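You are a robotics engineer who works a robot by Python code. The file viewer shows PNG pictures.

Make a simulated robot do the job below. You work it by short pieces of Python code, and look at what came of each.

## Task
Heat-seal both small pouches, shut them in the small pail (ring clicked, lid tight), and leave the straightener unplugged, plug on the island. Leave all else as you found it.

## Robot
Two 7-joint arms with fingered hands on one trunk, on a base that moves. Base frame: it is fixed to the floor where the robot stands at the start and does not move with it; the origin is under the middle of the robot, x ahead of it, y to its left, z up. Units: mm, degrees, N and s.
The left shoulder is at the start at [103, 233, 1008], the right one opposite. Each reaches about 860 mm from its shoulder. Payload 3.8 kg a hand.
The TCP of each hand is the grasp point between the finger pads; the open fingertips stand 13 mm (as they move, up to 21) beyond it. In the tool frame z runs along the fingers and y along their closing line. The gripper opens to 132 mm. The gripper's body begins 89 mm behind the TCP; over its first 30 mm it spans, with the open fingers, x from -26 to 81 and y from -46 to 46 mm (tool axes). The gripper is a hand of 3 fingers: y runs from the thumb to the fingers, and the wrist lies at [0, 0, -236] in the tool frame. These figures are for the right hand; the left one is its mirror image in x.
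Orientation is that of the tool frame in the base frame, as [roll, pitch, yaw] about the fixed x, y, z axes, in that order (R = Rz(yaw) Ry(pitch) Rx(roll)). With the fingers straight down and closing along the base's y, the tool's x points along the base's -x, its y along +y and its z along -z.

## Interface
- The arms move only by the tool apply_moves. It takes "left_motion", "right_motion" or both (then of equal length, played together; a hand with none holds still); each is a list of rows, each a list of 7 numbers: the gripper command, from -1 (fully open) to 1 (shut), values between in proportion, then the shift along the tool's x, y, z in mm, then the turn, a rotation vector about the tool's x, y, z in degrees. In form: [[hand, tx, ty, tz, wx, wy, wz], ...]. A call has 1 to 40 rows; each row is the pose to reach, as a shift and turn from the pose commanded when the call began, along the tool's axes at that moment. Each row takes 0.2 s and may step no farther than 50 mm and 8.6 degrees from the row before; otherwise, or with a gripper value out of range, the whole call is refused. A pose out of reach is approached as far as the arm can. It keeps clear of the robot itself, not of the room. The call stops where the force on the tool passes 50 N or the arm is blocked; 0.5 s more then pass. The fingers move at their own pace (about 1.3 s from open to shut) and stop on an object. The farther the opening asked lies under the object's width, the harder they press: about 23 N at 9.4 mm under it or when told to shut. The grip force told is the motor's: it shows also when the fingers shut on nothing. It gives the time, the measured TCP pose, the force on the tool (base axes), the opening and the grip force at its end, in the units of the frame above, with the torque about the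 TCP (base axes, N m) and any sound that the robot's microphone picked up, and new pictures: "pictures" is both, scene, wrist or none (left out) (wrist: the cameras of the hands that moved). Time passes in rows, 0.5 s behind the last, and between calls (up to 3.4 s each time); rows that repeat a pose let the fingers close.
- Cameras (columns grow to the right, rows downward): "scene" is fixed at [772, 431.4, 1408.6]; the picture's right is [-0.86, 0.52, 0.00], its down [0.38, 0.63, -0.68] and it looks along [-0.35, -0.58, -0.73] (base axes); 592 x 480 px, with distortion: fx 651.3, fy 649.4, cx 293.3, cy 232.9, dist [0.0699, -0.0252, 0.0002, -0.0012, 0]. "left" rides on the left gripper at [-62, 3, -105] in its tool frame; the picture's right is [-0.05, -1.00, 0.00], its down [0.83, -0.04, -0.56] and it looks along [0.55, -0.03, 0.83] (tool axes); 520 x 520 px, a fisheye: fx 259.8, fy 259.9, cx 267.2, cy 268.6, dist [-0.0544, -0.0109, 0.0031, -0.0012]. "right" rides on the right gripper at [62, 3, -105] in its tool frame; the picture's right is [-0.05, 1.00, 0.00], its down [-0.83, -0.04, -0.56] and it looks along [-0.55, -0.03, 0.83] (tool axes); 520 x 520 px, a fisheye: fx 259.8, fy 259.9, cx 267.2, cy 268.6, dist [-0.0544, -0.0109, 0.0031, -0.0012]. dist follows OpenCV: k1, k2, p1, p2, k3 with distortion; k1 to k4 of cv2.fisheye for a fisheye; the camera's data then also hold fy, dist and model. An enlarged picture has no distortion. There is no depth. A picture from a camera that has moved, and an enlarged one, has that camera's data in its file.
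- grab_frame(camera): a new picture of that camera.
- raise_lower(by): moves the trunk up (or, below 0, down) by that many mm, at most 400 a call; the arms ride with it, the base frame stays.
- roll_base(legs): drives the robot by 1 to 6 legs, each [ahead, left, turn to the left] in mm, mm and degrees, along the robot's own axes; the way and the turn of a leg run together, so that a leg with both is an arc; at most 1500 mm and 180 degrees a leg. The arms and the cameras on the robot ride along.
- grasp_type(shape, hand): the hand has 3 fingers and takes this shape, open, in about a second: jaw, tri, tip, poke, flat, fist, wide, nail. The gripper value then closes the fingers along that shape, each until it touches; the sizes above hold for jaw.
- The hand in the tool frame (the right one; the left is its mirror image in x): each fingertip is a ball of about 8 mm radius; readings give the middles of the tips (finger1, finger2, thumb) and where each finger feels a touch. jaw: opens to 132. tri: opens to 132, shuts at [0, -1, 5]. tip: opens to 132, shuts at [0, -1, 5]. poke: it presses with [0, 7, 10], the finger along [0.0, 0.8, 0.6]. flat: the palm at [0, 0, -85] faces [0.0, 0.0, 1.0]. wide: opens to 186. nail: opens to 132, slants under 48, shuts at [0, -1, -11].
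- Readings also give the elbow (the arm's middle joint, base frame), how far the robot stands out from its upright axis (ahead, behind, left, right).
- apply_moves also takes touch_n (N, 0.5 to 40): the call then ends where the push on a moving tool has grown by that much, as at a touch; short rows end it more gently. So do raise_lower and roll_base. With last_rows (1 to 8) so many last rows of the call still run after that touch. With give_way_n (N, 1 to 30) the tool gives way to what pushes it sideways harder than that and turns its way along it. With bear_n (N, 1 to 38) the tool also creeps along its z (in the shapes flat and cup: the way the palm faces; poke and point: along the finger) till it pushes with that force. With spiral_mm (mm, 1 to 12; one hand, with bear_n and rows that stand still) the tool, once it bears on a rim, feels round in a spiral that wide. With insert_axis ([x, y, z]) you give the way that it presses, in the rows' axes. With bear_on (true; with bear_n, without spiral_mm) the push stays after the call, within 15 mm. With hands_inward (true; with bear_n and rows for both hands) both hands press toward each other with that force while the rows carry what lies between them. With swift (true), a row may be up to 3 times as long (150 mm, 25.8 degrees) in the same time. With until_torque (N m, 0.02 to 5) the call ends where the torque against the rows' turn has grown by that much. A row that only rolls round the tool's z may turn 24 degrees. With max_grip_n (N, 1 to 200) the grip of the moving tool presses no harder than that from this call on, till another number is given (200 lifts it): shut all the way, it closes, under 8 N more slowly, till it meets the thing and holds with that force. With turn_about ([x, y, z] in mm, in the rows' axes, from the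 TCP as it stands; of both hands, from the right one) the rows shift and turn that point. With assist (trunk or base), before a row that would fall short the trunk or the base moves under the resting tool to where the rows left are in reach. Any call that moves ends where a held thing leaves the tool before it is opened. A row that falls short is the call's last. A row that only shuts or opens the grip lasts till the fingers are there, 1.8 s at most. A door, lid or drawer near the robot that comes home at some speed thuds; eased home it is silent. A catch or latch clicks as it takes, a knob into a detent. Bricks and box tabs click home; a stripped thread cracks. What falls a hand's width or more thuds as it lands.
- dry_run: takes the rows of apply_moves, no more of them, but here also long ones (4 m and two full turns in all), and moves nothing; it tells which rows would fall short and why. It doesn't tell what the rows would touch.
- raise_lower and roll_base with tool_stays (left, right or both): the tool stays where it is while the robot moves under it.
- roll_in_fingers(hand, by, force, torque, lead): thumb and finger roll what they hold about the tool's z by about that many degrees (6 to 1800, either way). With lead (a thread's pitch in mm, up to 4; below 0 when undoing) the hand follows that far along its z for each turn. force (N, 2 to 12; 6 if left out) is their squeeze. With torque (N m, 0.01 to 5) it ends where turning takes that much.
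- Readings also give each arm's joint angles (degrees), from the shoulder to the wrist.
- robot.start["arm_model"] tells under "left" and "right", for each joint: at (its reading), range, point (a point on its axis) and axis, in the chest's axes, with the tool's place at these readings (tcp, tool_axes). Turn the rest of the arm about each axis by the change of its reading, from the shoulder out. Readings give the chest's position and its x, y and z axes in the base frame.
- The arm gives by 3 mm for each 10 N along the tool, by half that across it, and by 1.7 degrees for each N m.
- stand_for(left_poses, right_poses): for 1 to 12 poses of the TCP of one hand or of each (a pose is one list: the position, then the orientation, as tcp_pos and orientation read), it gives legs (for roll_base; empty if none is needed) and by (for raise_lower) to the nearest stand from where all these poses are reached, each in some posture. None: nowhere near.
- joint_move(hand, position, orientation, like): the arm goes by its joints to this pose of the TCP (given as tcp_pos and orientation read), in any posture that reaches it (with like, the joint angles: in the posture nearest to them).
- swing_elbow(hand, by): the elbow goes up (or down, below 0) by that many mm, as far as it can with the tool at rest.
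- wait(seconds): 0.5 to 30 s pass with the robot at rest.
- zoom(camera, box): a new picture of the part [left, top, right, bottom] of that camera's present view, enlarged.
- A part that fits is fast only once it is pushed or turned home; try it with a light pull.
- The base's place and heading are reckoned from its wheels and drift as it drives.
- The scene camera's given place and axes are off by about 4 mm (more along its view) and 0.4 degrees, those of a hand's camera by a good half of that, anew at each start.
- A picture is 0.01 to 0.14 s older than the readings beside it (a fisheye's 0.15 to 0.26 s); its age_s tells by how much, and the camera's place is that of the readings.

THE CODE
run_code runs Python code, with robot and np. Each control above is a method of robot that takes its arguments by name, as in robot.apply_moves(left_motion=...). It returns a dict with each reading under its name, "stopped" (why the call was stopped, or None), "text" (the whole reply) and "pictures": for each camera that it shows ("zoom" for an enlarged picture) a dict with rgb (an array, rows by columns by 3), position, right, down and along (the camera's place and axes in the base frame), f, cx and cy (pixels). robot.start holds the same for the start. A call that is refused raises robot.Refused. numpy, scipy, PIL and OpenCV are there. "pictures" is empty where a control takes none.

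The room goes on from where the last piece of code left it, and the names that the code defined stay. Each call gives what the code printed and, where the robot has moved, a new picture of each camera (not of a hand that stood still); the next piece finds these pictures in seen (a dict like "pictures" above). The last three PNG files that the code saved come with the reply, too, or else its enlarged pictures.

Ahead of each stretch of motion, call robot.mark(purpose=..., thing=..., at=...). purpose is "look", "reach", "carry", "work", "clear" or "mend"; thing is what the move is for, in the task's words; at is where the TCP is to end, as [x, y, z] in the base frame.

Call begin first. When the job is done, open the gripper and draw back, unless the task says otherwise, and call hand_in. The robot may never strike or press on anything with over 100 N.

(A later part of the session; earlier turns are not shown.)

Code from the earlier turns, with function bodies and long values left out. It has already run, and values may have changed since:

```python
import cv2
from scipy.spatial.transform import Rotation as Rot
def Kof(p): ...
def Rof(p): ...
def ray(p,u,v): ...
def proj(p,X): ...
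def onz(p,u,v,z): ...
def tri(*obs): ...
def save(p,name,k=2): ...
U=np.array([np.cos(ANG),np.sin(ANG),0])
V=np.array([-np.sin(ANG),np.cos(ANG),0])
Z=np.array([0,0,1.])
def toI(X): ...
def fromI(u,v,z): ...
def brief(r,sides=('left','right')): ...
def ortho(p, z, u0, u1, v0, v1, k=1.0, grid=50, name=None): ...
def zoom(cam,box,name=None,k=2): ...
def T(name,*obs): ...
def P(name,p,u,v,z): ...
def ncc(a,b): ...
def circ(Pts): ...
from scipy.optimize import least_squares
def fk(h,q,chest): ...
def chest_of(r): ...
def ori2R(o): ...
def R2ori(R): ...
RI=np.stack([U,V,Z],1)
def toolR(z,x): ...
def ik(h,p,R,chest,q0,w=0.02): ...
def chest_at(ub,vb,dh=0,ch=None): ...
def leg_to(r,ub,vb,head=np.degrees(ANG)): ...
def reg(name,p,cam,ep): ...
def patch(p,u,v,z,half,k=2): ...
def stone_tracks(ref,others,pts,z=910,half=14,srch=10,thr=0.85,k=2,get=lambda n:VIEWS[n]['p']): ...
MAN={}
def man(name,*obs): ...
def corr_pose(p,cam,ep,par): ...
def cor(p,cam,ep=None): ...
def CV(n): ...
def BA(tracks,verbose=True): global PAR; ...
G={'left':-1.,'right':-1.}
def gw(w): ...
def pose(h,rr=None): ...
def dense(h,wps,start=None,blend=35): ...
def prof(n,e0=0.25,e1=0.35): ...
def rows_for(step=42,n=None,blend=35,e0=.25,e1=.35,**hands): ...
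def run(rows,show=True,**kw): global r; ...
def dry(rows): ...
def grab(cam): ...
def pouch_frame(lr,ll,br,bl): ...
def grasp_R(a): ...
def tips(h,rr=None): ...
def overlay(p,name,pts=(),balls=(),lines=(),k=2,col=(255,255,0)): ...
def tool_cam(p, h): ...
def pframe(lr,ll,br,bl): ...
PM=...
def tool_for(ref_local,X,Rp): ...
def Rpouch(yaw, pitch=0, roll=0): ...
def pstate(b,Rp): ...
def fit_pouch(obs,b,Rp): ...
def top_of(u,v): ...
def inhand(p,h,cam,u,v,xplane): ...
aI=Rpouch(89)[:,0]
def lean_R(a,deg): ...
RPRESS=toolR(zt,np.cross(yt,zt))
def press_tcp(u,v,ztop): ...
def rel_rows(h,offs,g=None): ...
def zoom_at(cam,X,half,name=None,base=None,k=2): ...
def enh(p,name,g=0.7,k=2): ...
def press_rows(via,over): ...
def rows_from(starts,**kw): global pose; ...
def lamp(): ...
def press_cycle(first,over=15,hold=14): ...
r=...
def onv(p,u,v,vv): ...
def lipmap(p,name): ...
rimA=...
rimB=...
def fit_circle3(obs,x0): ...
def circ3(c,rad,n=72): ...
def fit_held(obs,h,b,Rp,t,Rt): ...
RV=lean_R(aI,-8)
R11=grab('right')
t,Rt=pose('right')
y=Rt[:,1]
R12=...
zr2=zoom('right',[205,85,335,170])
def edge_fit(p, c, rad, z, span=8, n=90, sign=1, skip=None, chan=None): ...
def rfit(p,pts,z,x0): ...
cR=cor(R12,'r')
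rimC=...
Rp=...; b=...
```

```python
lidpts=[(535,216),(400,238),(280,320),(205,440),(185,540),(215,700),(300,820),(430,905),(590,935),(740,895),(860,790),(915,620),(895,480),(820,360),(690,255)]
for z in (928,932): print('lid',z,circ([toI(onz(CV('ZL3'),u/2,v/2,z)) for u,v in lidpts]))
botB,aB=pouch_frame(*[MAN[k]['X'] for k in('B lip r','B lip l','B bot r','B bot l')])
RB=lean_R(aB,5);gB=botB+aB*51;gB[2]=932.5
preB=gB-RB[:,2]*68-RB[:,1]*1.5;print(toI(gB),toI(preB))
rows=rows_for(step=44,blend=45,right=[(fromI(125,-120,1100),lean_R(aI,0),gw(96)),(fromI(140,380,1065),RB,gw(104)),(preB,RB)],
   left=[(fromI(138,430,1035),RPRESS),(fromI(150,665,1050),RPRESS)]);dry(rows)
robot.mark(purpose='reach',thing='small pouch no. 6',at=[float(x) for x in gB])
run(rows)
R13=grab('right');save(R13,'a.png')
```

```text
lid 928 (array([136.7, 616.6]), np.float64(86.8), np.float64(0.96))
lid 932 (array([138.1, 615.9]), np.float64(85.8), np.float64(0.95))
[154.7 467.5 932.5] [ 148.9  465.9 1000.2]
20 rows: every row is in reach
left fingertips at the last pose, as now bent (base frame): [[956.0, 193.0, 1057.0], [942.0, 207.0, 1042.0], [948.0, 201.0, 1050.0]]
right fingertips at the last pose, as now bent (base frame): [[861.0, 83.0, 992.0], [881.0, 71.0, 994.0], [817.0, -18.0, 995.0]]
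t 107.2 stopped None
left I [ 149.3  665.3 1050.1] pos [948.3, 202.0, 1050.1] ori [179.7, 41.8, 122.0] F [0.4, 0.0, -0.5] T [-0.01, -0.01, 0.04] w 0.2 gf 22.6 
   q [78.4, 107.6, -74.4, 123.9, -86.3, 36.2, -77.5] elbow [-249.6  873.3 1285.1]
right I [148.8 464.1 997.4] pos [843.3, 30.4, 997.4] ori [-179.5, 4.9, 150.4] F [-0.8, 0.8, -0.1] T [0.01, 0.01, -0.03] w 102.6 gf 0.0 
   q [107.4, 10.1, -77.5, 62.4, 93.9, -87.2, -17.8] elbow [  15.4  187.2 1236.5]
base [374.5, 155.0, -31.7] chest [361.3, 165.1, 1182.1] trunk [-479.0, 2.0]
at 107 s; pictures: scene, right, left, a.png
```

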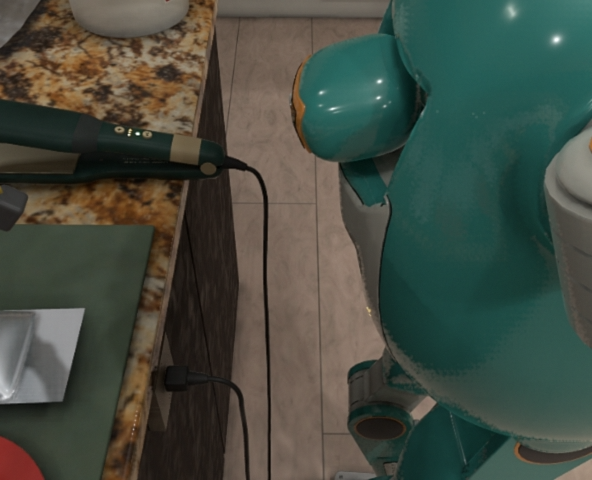

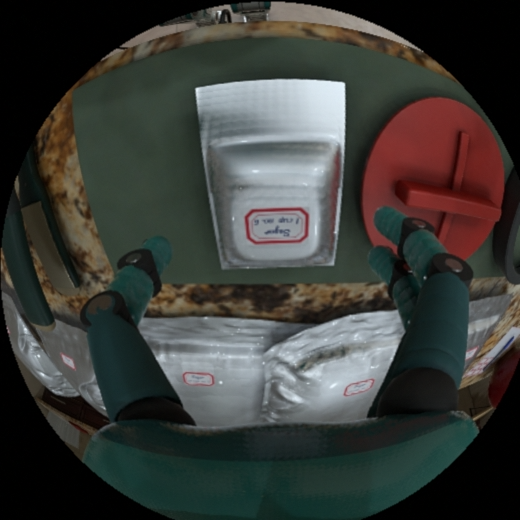

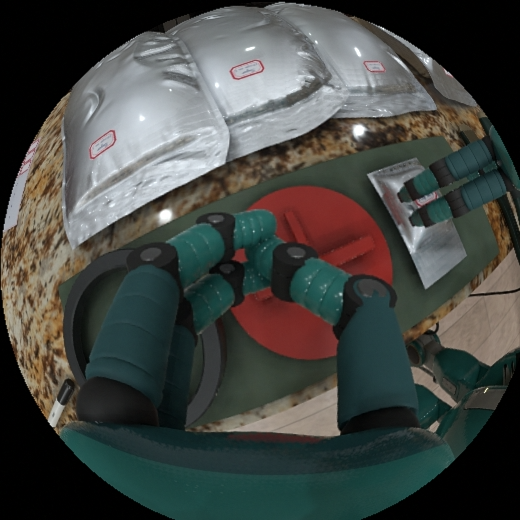

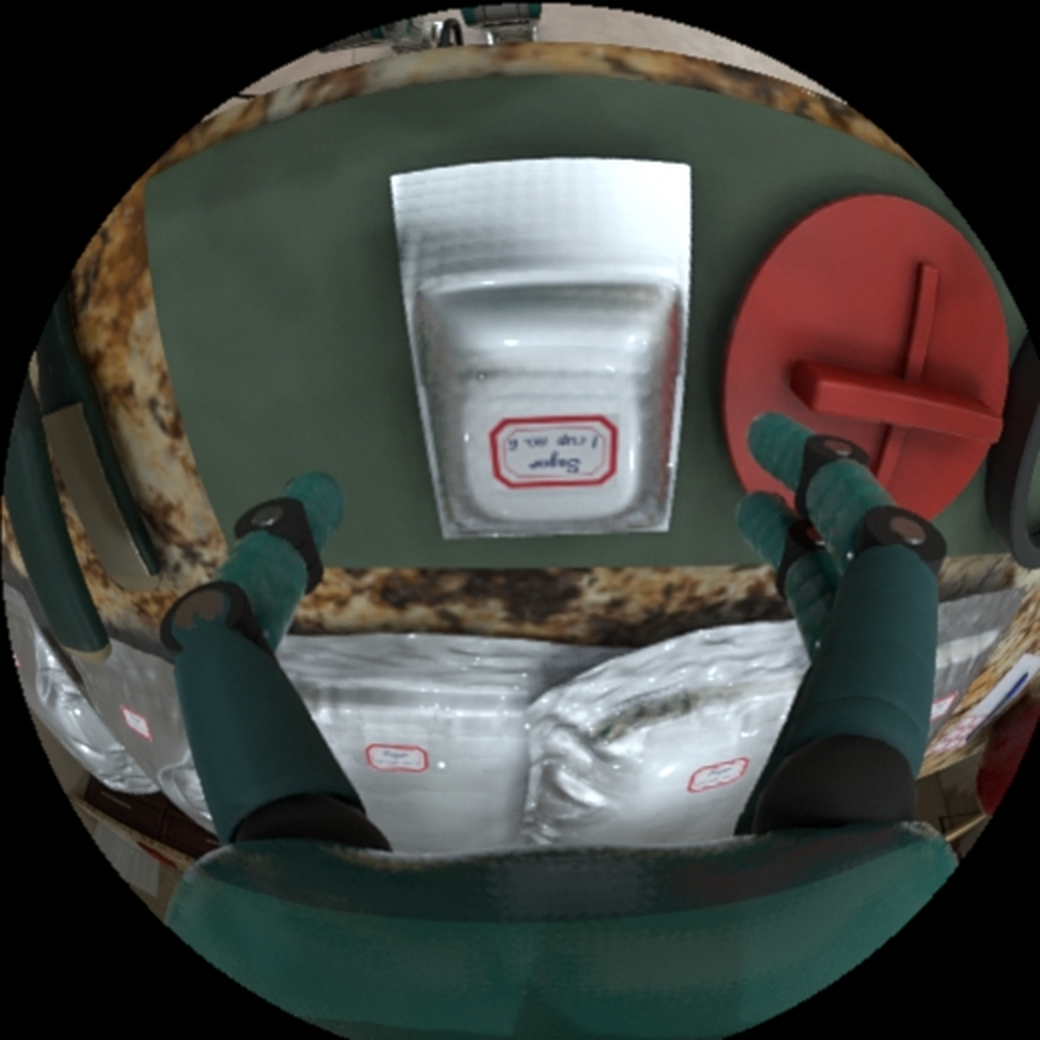

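```python
L10=grab('left');zp=zoom('left',[5,130,55,230],'a.png');zp2=zoom('right',[460,315,520,385],'b.png')
cR=cor(R13,'r')
Bc={k:P(k,cR,*uv,940.5) for k,uv in dict(lr=(390,176),ll=(691,164),br=(443,539),bl=(668,531)).items()}
for uv in [(724,400),(730,330),(735,470)]: P('lid edge',cR,*uv,930)
save(L10,'c.png')
```

```text
lr [ 66.8 421.4 940.5]
ll [ 65.1 512.9 940.5]
br [206.7 423.7 940.5]
bl [205.5 513.9 940.5]
lid edge [152.6 533.  930. ]
lid edge [124.7 532.3 930. ]
lid edge [183.2 542.5 930. ]
at 107 s; pictures: a.png, b.png, c.png
```

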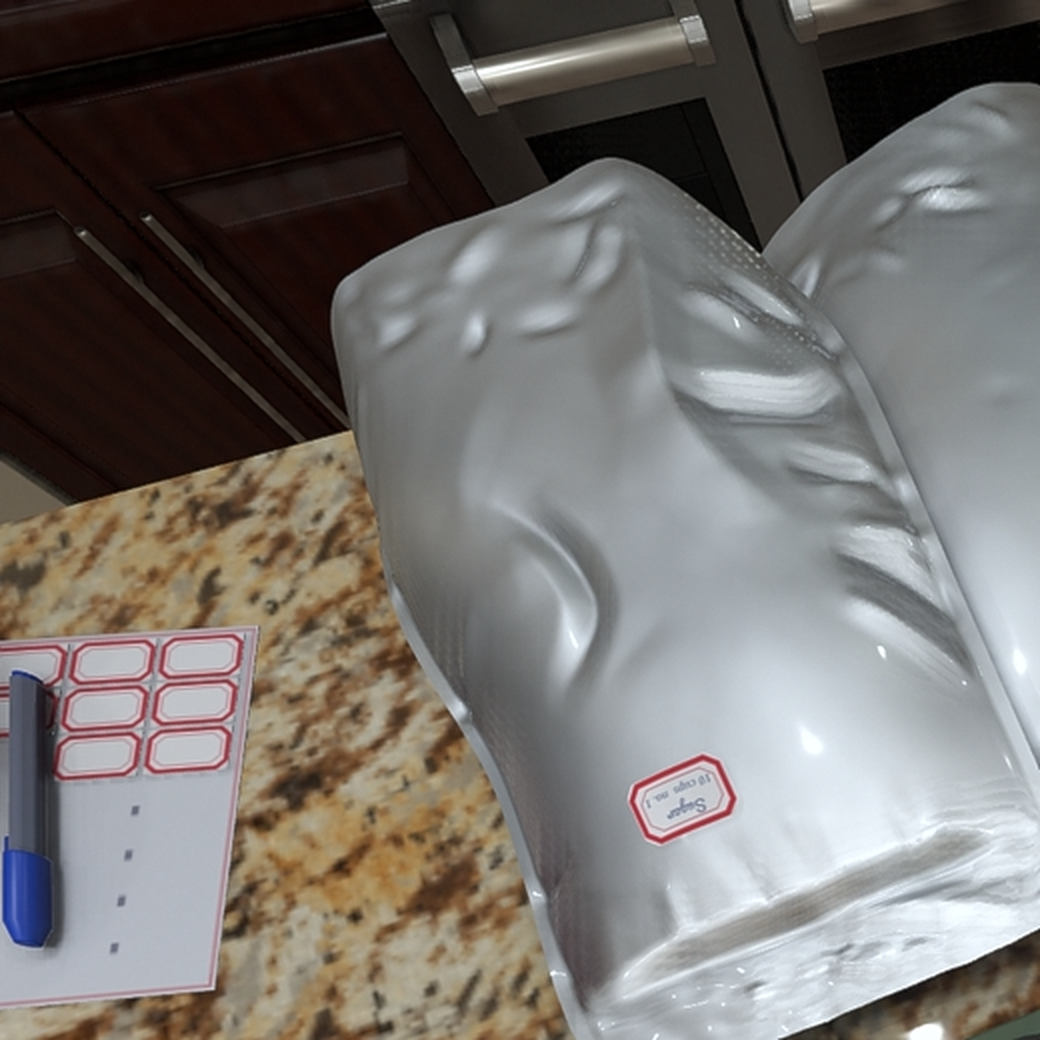

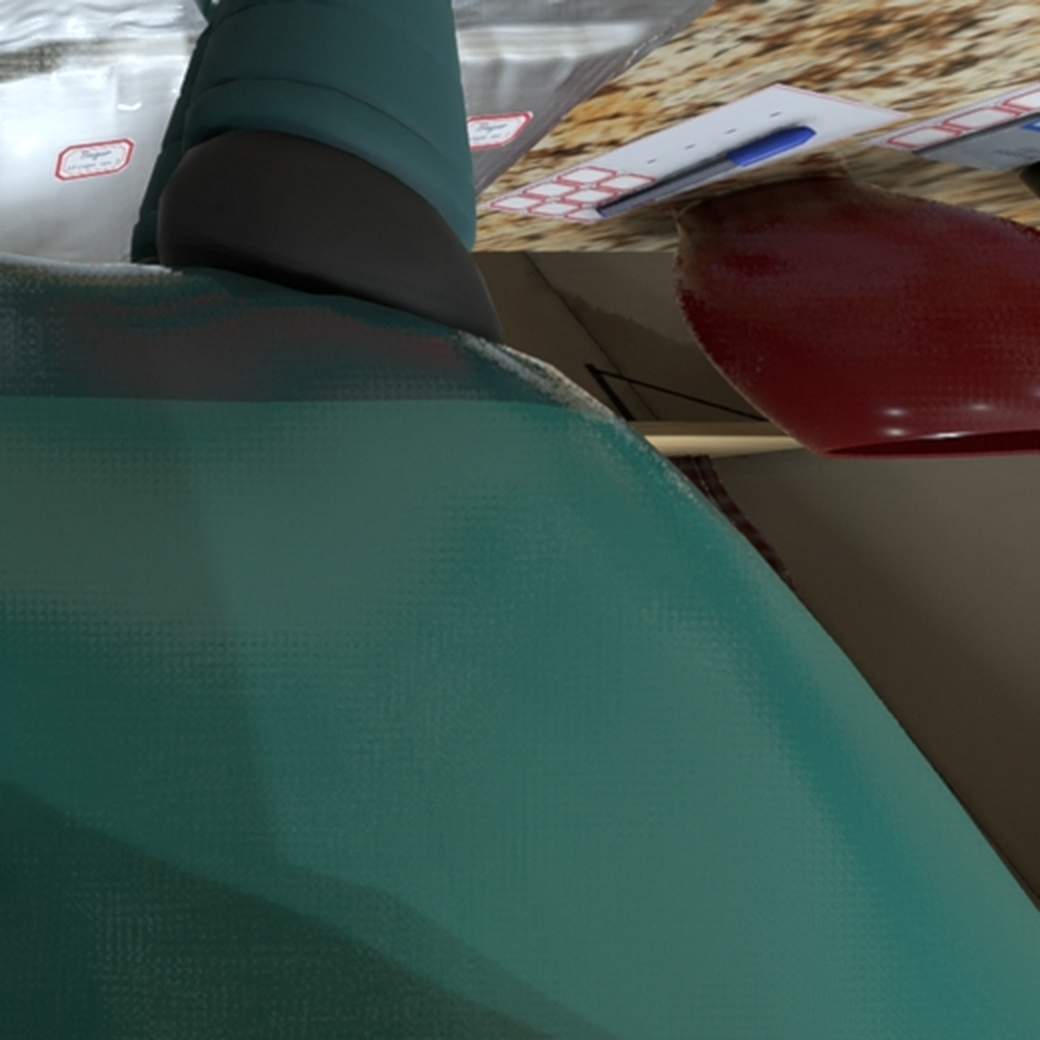

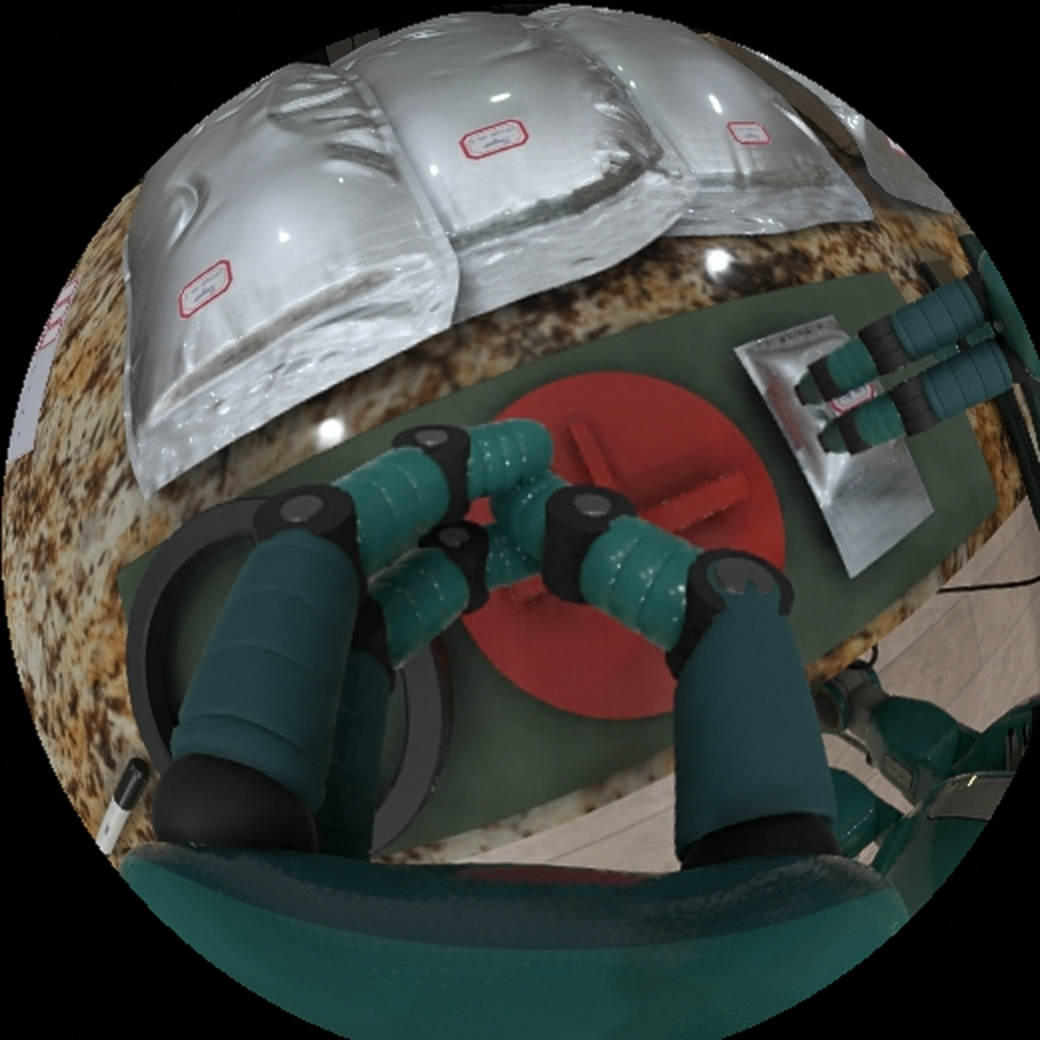

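```python
botB,aB=pouch_frame(Bc['lr'],Bc['ll'],Bc['br'],Bc['bl'])
RB=lean_R(aB,5);gB=botB+aB*51;gB[2]=932.5;print(toI(gB))
run(rows_for(step=14,blend=10,right=[(gB-RB[:,2]*35-RB[:,1]*5.5,RB),(gB-RB[:,1]*5.5,RB)]),touch_n=4)
print(toI(tips('right')))
if r['stopped'] is None:
    rows=rows_for(n=2,right=[(gB+RB[:,1]*1.5,RB,gw(93))])
    rows['right_motion']+=[[1.]+rows['right_motion'][-1][1:]]*4
    run(rows,max_grip_n=10);print(r['right_fingertips'])
R14=grab('right');save(R14,'a.png');ZS6=zoom('scene',[0,280,130,430],'b.png')
```

```text
[155.1 468.2 932.5]
t 110.1 stopped None
right I [155.4 461.5 933.2] pos [847.6, 24.8, 933.2] ori [179.9, 5.1, 149.3] F [-0.2, -0.4, 0.3] T [0.03, -0.03, -0.01] w 102.4 gf 0.1 
   q [102.4, 8.4, -81.6, 61.4, 90.9, -81.2, -17.2] elbow [  18.7  187.7 1203.3]
base [374.5, 155.0, -31.7] chest [361.8, 164.6, 1181.6] trunk [-479.0, 2.0]
  > right_touch: [[13.8, 67.6, 0.2], -, -]
[[143.  520.2 927.7]
 [166.9 521.1 929.3]
 [156.3 400.2 928.7]]
t 112.2 stopped None
right I [156.2 472.  933. ] pos [853.7, 33.3, 933.0] ori [179.6, 4.9, 149.3] F [0.9, 1.7, 1.5] T [0.17, -0.04, -0.02] w 78.6 gf 10.3 
   q [102.6, 6.7, -81.3, 59.0, 90.9, -81.2, -17.8] elbow [  14.9  197.2 1201.4]
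base [374.5, 155.0, -31.7] chest [361.9, 164.9, 1181.6] trunk [-479.0, 2.0]
  > left_mean force: [-0.11, 0.05, 0.1]
  > right_mean force: [0.69, 0.91, 0.86]
  > right_touch: [[14.9, 48.0, 4.4], [-11.9, 48.1, -9.8], [-0.6, -39.4, -3.0]]
[[12.4, 46.9, 5.1], [-12.2, 47.3, 6.0], [-0.4, -44.1, 3.7]]
at 112 s; pictures: scene, right, a.png, b.png
```

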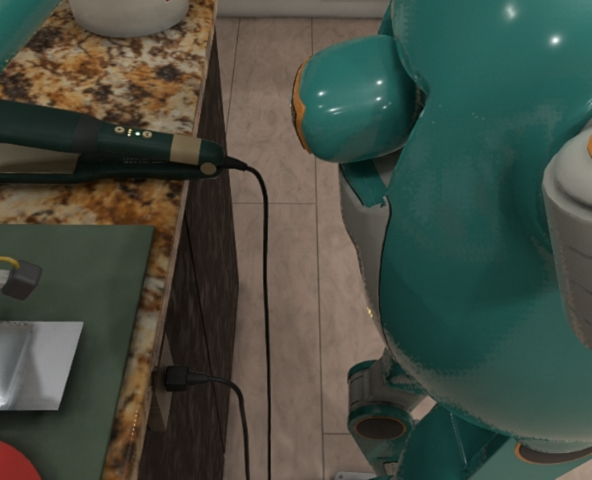

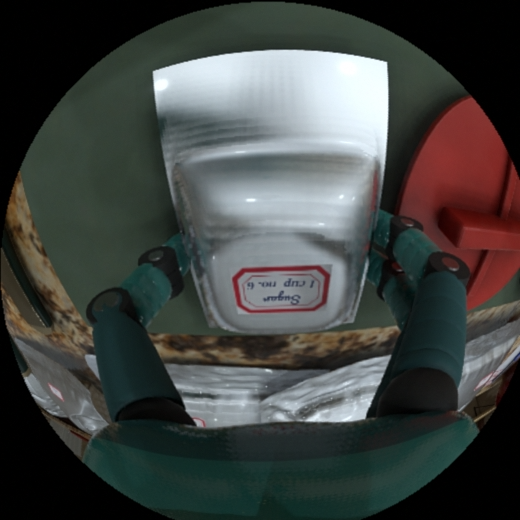

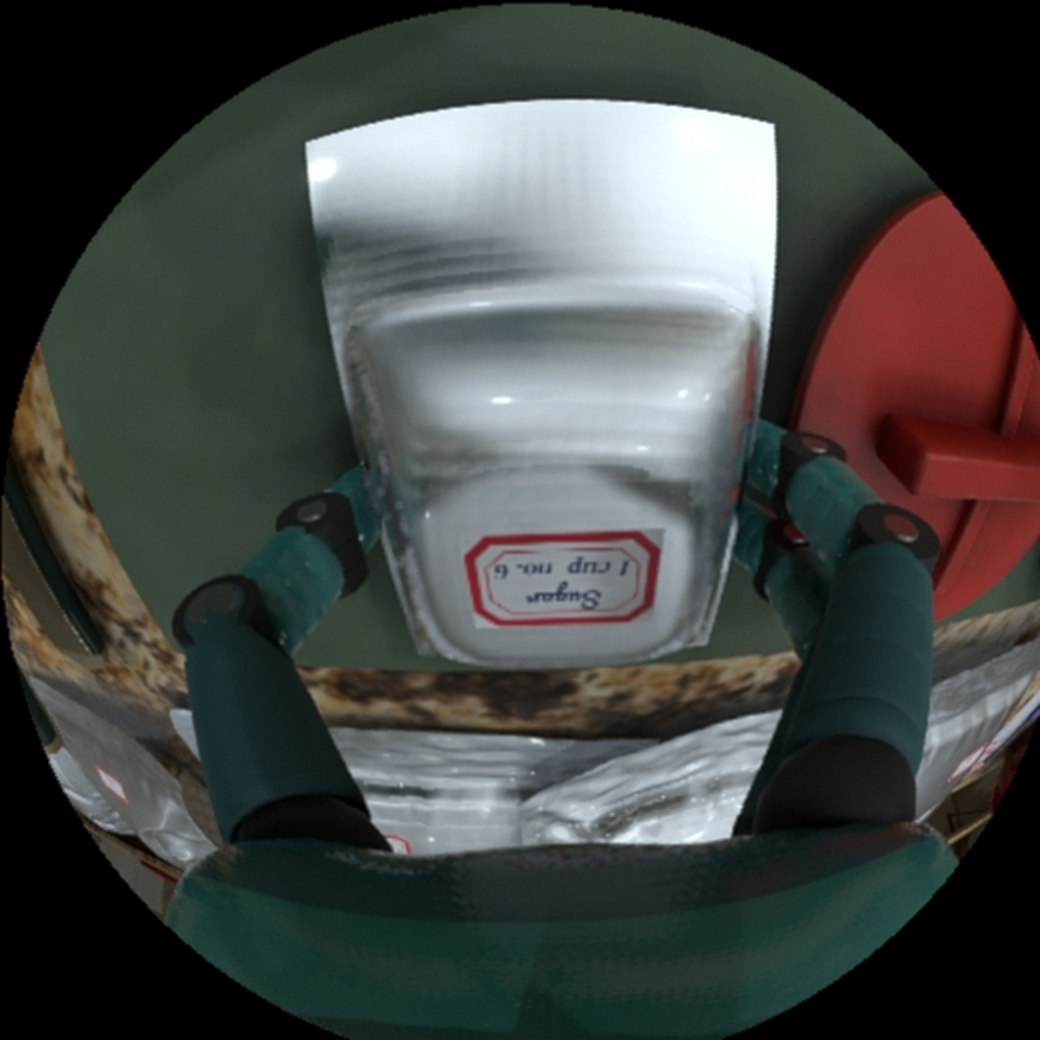

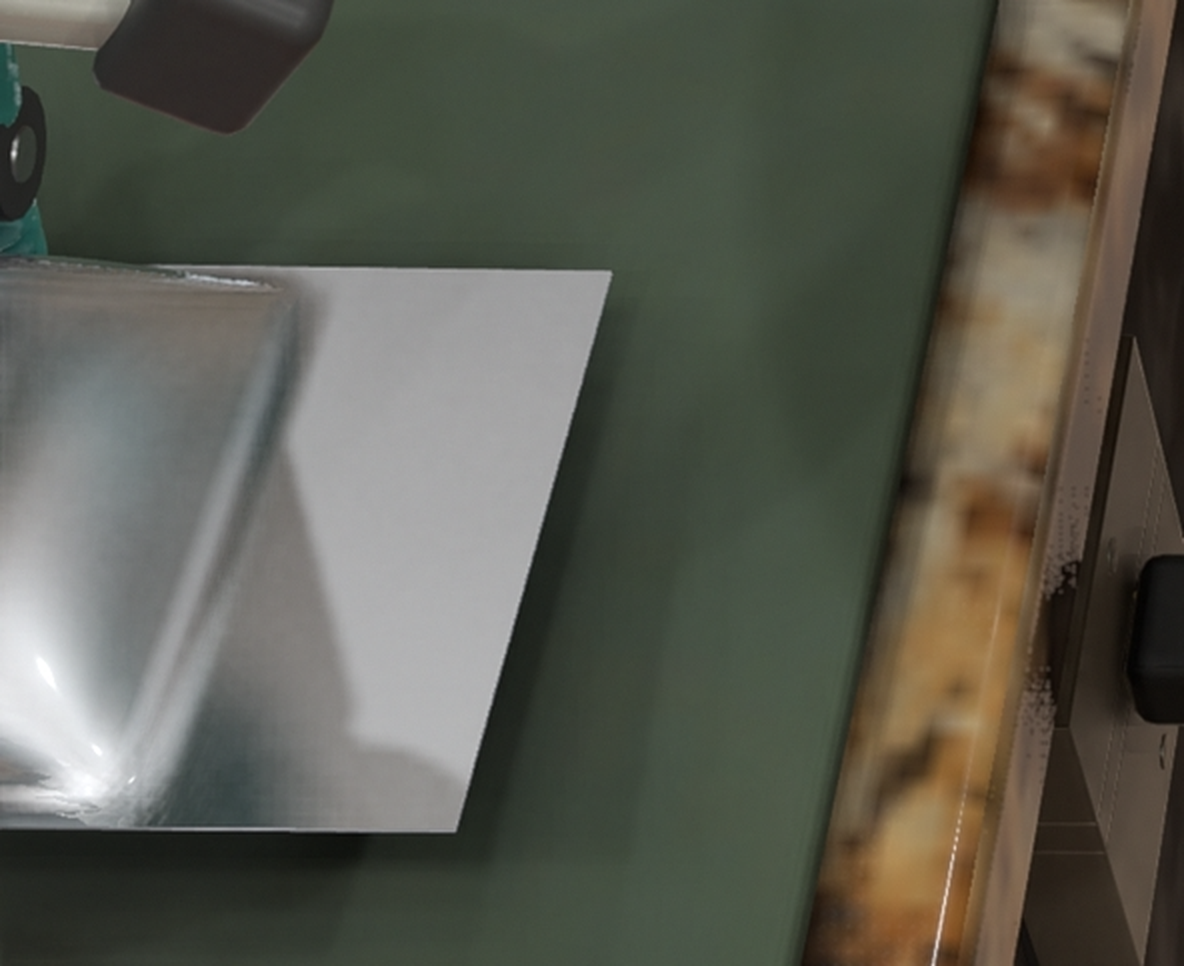

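```python
t,Rt=pose('right');cR=cor(R14,'r');cS=cor(ZS6,'s')
b0B,Rp0B=pframe(Bc['lr'],Bc['ll'],Bc['br'],Bc['bl'])
bP,RP=fit_pouch([(cR,'lr',305,142),(cR,'ll',775,123),(cR,'nr',458,537),(cR,'nl',664,528),(cR,'fr',476,629),(cR,'fl',653,621),(cR,'br',418,655),(cR,'bl',708,645),(cS,'lr',612,271),(cS,'ll',456,832)],b0B,Rp0B)
pstate(bP,RP);HB=Rt.T@(bP-t);HR=Rt.T@RP
c=bP+RP@[50,0,0];yaw0=np.degrees(np.arctan2(RP[:,0]@V,RP[:,0]@U))%360
w0=tool_for([50,0,0],c+Z*35-V*8,Rpouch(yaw0,2,0))
w1=tool_for([50,0,0],fromI(145,345,1036),Rpouch(155,3,0))
w2=tool_for([50,0,0],fromI(138,205,1042),Rpouch(120,3,0))
w3=tool_for([50,0,0],fromI(168,62,1026),Rpouch(93,3,0))
w4=tool_for([50,0,0],fromI(179,58,946),Rpouch(89,1,0))
rows=rows_for(step=34,blend=25,right=[w0,w1,w2,w3,w4],left=[(fromI(138,430,1035),RPRESS),(fromI(135,385,985),RPRESS)]);dry(rows)
def top_of(u,v): return (974+0.185*(min(u,240)-65)) if (-40<u<258 and 175<v<242) else (917 if v>297 else 911)
tl,Rl=pose('left')
for row,rl in zip(rows['right_motion'],rows['left_motion']):
    p=t+Rt@row[1:4];Rr=Rt@Rot.from_rotvec(np.radians(row[4:])).as_matrix();b=p+Rr@HB;Rp=Rr@HR
    Q=[toI(b+Rp@[x,y,z]) for x,y,z in [(x,y,0) for x in(0,70,100,120,140) for y in(-45,-20,0,20,45)]+[(x,y,-24) for x in (20,50,80) for y in (-30,0,30)]]
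    print(round(min(q[2]-top_of(q[0],q[1]) for q in Q)),round(np.linalg.norm(tl+Rl@rl[1:4]-p)),end='; ')
```

```text
res [2.  1.  0.8 0.2 0.2 0.8 0.6 0.5 2.6 0.8 0.3] scale y,z,x % [-1.9  3.8  0.5]
ypr [179.8  -0.4  -1.8] {'lr': array([ 66.3, 431.9, 938.4]), 'll': array([ 66.6, 521.9, 941.3]), 'br': array([206.3, 431.3, 939.4]), 'bl': array([206.6, 521.3, 942.3])}
in hand [-50.8   3.8  -3.5] [  0.9   4.5 178.6]
touch [ 65.6 -42.8 -14.1]
touch [ 40.  -43.7   2.2]
touch [49.4 44.1 -3.3]
tip [ 63.  -41.7 -14.6]
tip [ 38.4 -42.5 -13.5]
tip [49.  49.  -9.9]
23 rows: every row is in reach
left fingertips at the last pose, as now bent (base frame): [[797.0, -38.0, 992.0], [783.0, -25.0, 978.0], [789.0, -31.0, 986.0]]
right fingertips at the last pose, as now bent (base frame): [[699.0, -344.0, 933.0], [687.0, -365.0, 934.0], [615.0, -307.0, 937.0]]
10 217; 23 209; 37 204; 49 206; 61 213; 75 221; 88 231; 94 240; 44 247; 25 255; 23 263; 20 270; 20 280; 20 294; 18 309; 38 325; 90 340; 79 346; 61 344; 44 339; 30 336; 18 334; 10 332;
at 112 s; pictures: scene
```

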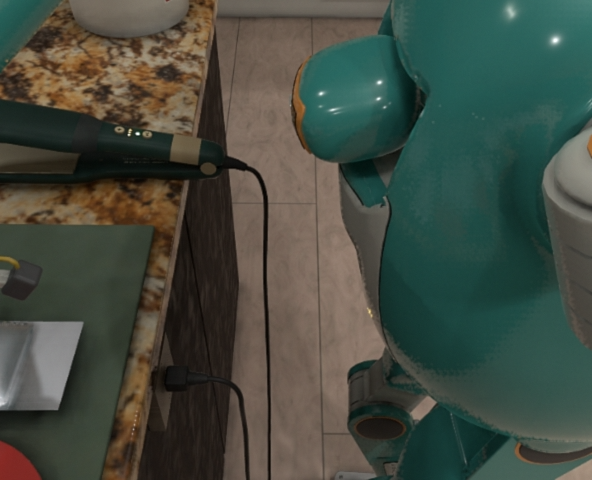

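```python
robot.mark(purpose='carry',thing='small pouch no. 6',at=[float(x) for x in tool_for([140,0,0],fromI(179,215,934),Rpouch(89))[0]])
run(rows);print(r['right_fingertips'])
R15=grab('right');save(R15,'a.png');Lb=grab('left');ZL14=zoom_at('left',fromI(178,150,945),50,'b.png',base=Lb)
```

```text
t 117.3 stopped None
left I [134.  384.  987.3] pos [789.1, -30.4, 987.3] ori [-179.6, 41.9, 122.5] F [-0.1, 0.2, -0.4] T [0.01, 0.03, 0.01] w 0.2 gf 23.3 
   q [85.2, 58.1, -76.7, 132.1, -134.6, 68.5, -13.5] elbow [ -25.6  749.5 1199.8]
right I [173.3  57.3 940.1] pos [652.9, -329.9, 940.1] ori [-178.6, 3.5, 58.5] F [-0.1, -0.6, -2.2] T [0.02, -0.01, 0.0] w 62.4 gf 10.2 
   q [90.2, 64.8, -84.2, 92.6, 95.5, -81.9, 46.1] elbow [ -47.7 -116.7 1230. ]
base [374.5, 155.0, -31.7] chest [361.4, 165.0, 1182.1] trunk [-479.0, 2.0]
  > right_touch: [[11.2, 40.1, -7.2], [-12.1, 36.5, 0.0], [0.3, -35.7, -6.3]]
[[11.7, 38.3, 5.3], [-12.1, 41.3, 4.3], [-0.1, -39.3, 3.9]]
at 117 s; pictures: scene, right, left, a.png, b.png
```

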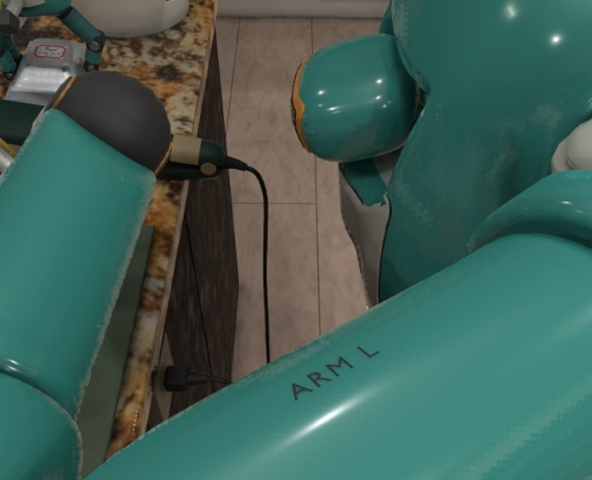

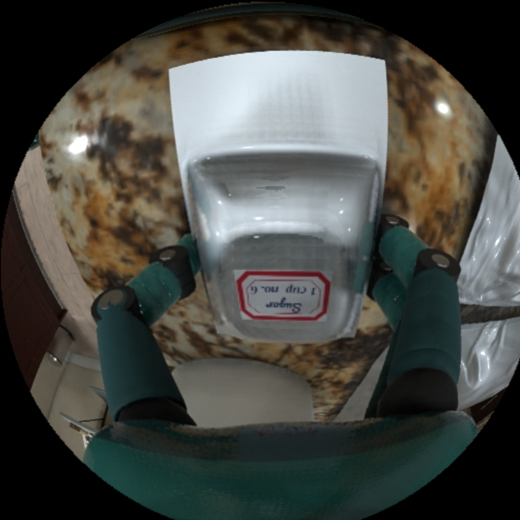

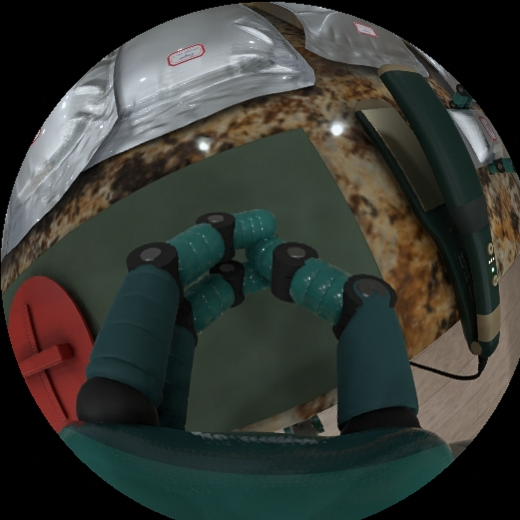

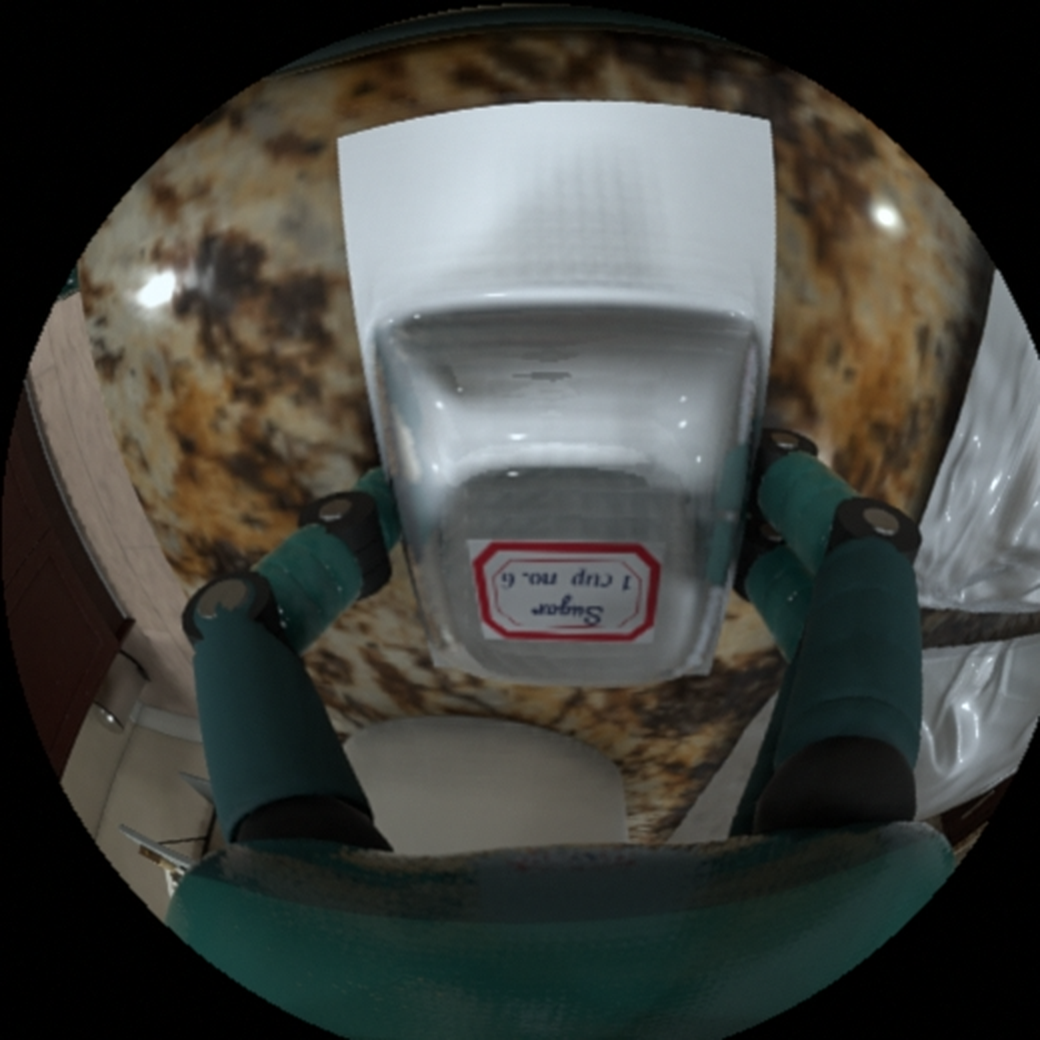

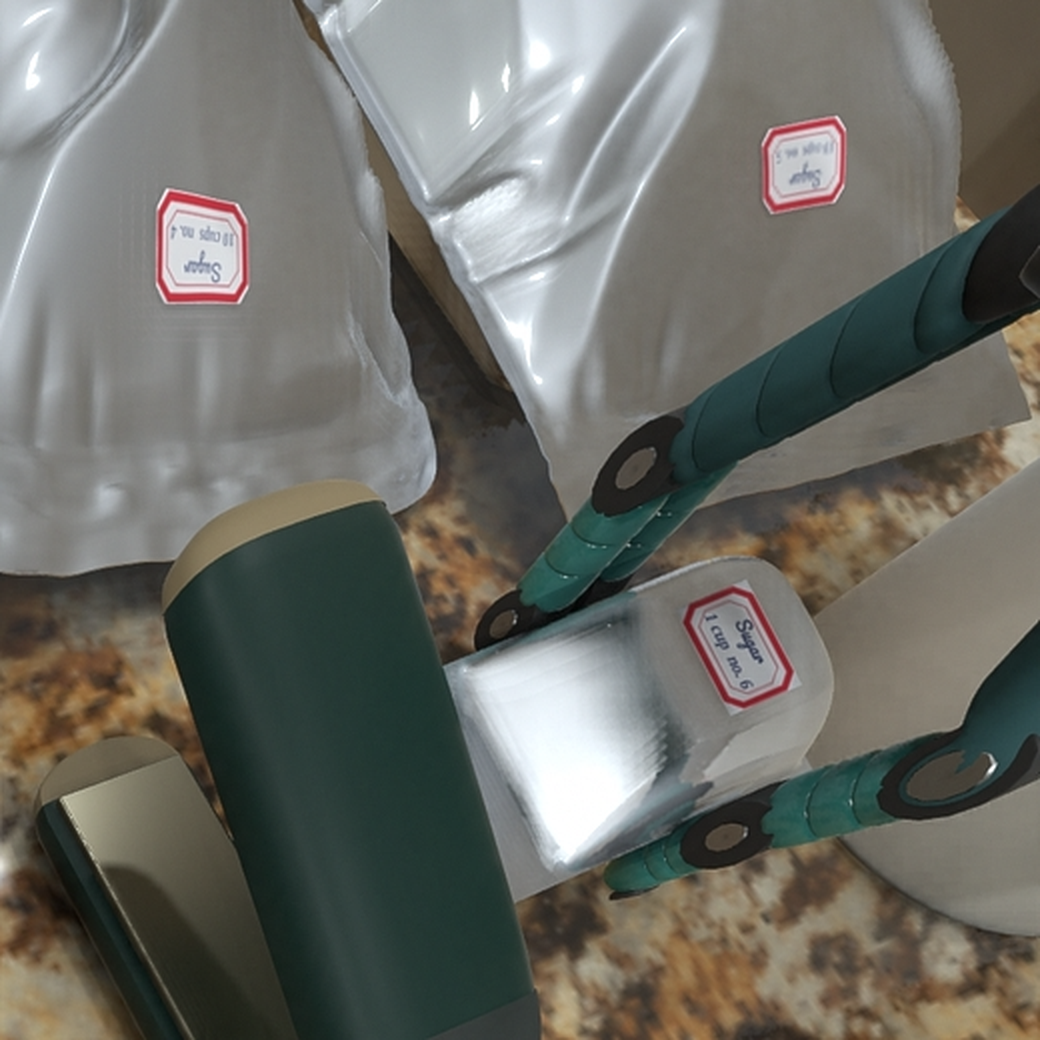

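```python
t,Rt=pose('right');cR=cor(R15,'r')
bP,RP=fit_pouch([(cR,'lr',337,138),(cR,'ll',770,120),(cR,'nr',467,539),(cR,'nl',666,543),(cR,'fr',484,639),(cR,'fl',653,643),(cR,'br',434,666),(cR,'bl',710,674)],t+Rt@HB,Rt@HR)
pstate(bP,RP)
cL=cor(ZL14,'l')
for k,uv in dict(nl=(678,612),nr=(732,715),fl=(748,581),fr=(802,684)).items(): P(k,cL,*uv,(bP+RP@PM[k])[2]);print('   model',toI(bP+RP@PM[k]))
P('plate far l',cL,61,799,931.5)
```

```text
res [0.2 0.3 0.1 0.5 0.2 0.5 0.3 0.6 0.3] scale y,z,x % [-10.1  -1.5   0. ]
ypr [89.3 -1.5 -4.1] {'lr': array([138.1, 146.3, 947.6]), 'll': array([227.9, 145.4, 954. ]), 'br': array([136.4,   6.3, 951.3]), 'bl': array([226.1,   5.4, 957.8])}
in hand [-52.2   7.9 -11.5] [  0.5   2.  174.5]
touch [ 63.5 -30.9  -9.5]
touch [ 39.9 -26.9 -15.5]
touch [51.9 44.5 -2.8]
tip [ 63.5 -28.  -21.8]
tip [ 39.8 -31.3 -20.2]
tip [ 51.1  49.  -12.5]
nl [190.   77.1 975.3]
   model [200.   67.2 975.3]
nr [156.6  77.1 972.5]
   model [161.1  67.6 972.5]
fl [190.3  51.6 975.9]
   model [199.6  41.2 975.9]
fr [156.5  51.8 973.2]
   model [160.7  41.7 973.2]
plate far l [237.1 231.9 931.5]
at 117 s; pictures: none, as the robot has not moved
```

```python
HB=Rt.T@(bP-t);HR=Rt.T@RP
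RI5=lean_R(Rpouch(89)[:,0],3)
lipc=lambda Rr:Rr@(HB+HR@[140,0,0])
p=fromI(180.5,214.5,0)-lipc(RI5);p[2]=933;print(toI(p),toI(p+lipc(RI5)))
robot.mark(purpose='carry',thing='small pouch no. 6',at=[float(x) for x in p-Z*7])
run(rows_for(step=12,blend=5,right=[(p,RI5),(p-Z*6.5,RI5)]),touch_n=3);print(toI(tips('right')))
t,Rt=pose('right');G['right']=gw(64)
robot.mark(purpose='clear',thing='small pouch no. 6',at=[float(x) for x in t])
run(rows_for(n=6,e0=0,e1=0.01,blend=2,right=[(t+U*1.5+Z*0.5,RI5,gw(82)),(t+U*3+Z*2.5,lean_R(aI,6),gw(104))]));print(toI(tips('right')))
Lb=grab('left');Rb=grab('right');save(Rb,'a.png');BEF=zoom_at('left',fromI(180,203,933),45,'b.png',base=Lb);BEF2=zoom_at('left',fromI(212,213,933),12,base=Lb);enh(BEF2,'c.png')
```

```text
[170.  126.2 933. ] [180.5 214.5 944.7]
t 120.7 stopped None
right I [169.8 126.  925.7] pos [685.6, -269.4, 925.7] ori [-180.0, 3.2, 58.1] F [0.5, 0.1, -1.5] T [-0.02, 0.03, 0.04] w 62.0 gf 10.1 
   q [91.5, 57.4, -85.0, 94.5, 93.5, -80.1, 56.3] elbow [ -19.   -84.  1225.8]
base [374.5, 155.0, -31.7] chest [361.8, 164.7, 1181.8] trunk [-479.0, 2.0]
  > right_touch: [[10.9, 39.7, -6.7], [-11.8, 37.0, 0.5], [-0.6, -34.1, -6.2]]
[[208.2 137.  919.8]
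 [210.9 113.2 922.1]
 [130.5 126.1 921.8]]
t 122.3 stopped None
right I [173.3 125.2 928.9] pos [688.2, -271.9, 928.9] ori [-179.9, 6.0, 57.4] F [0.6, 0.1, -0.4] T [0.0, 0.03, -0.03] w 101.7 gf 0.1 
   q [92.7, 55.6, -85.9, 93.3, 92.7, -82.3, 57.6] elbow [ -12.5  -73.2 1227.3]
base [374.5, 155.0, -31.7] chest [361.6, 164.8, 1181.9] trunk [-479.0, 2.0]
[[233.7 134.9 921.1]
 [233.1 111.2 924.5]
 [112.6 127.  925.1]]
at 122 s; pictures: scene, right, a.png, b.png, c.png
```

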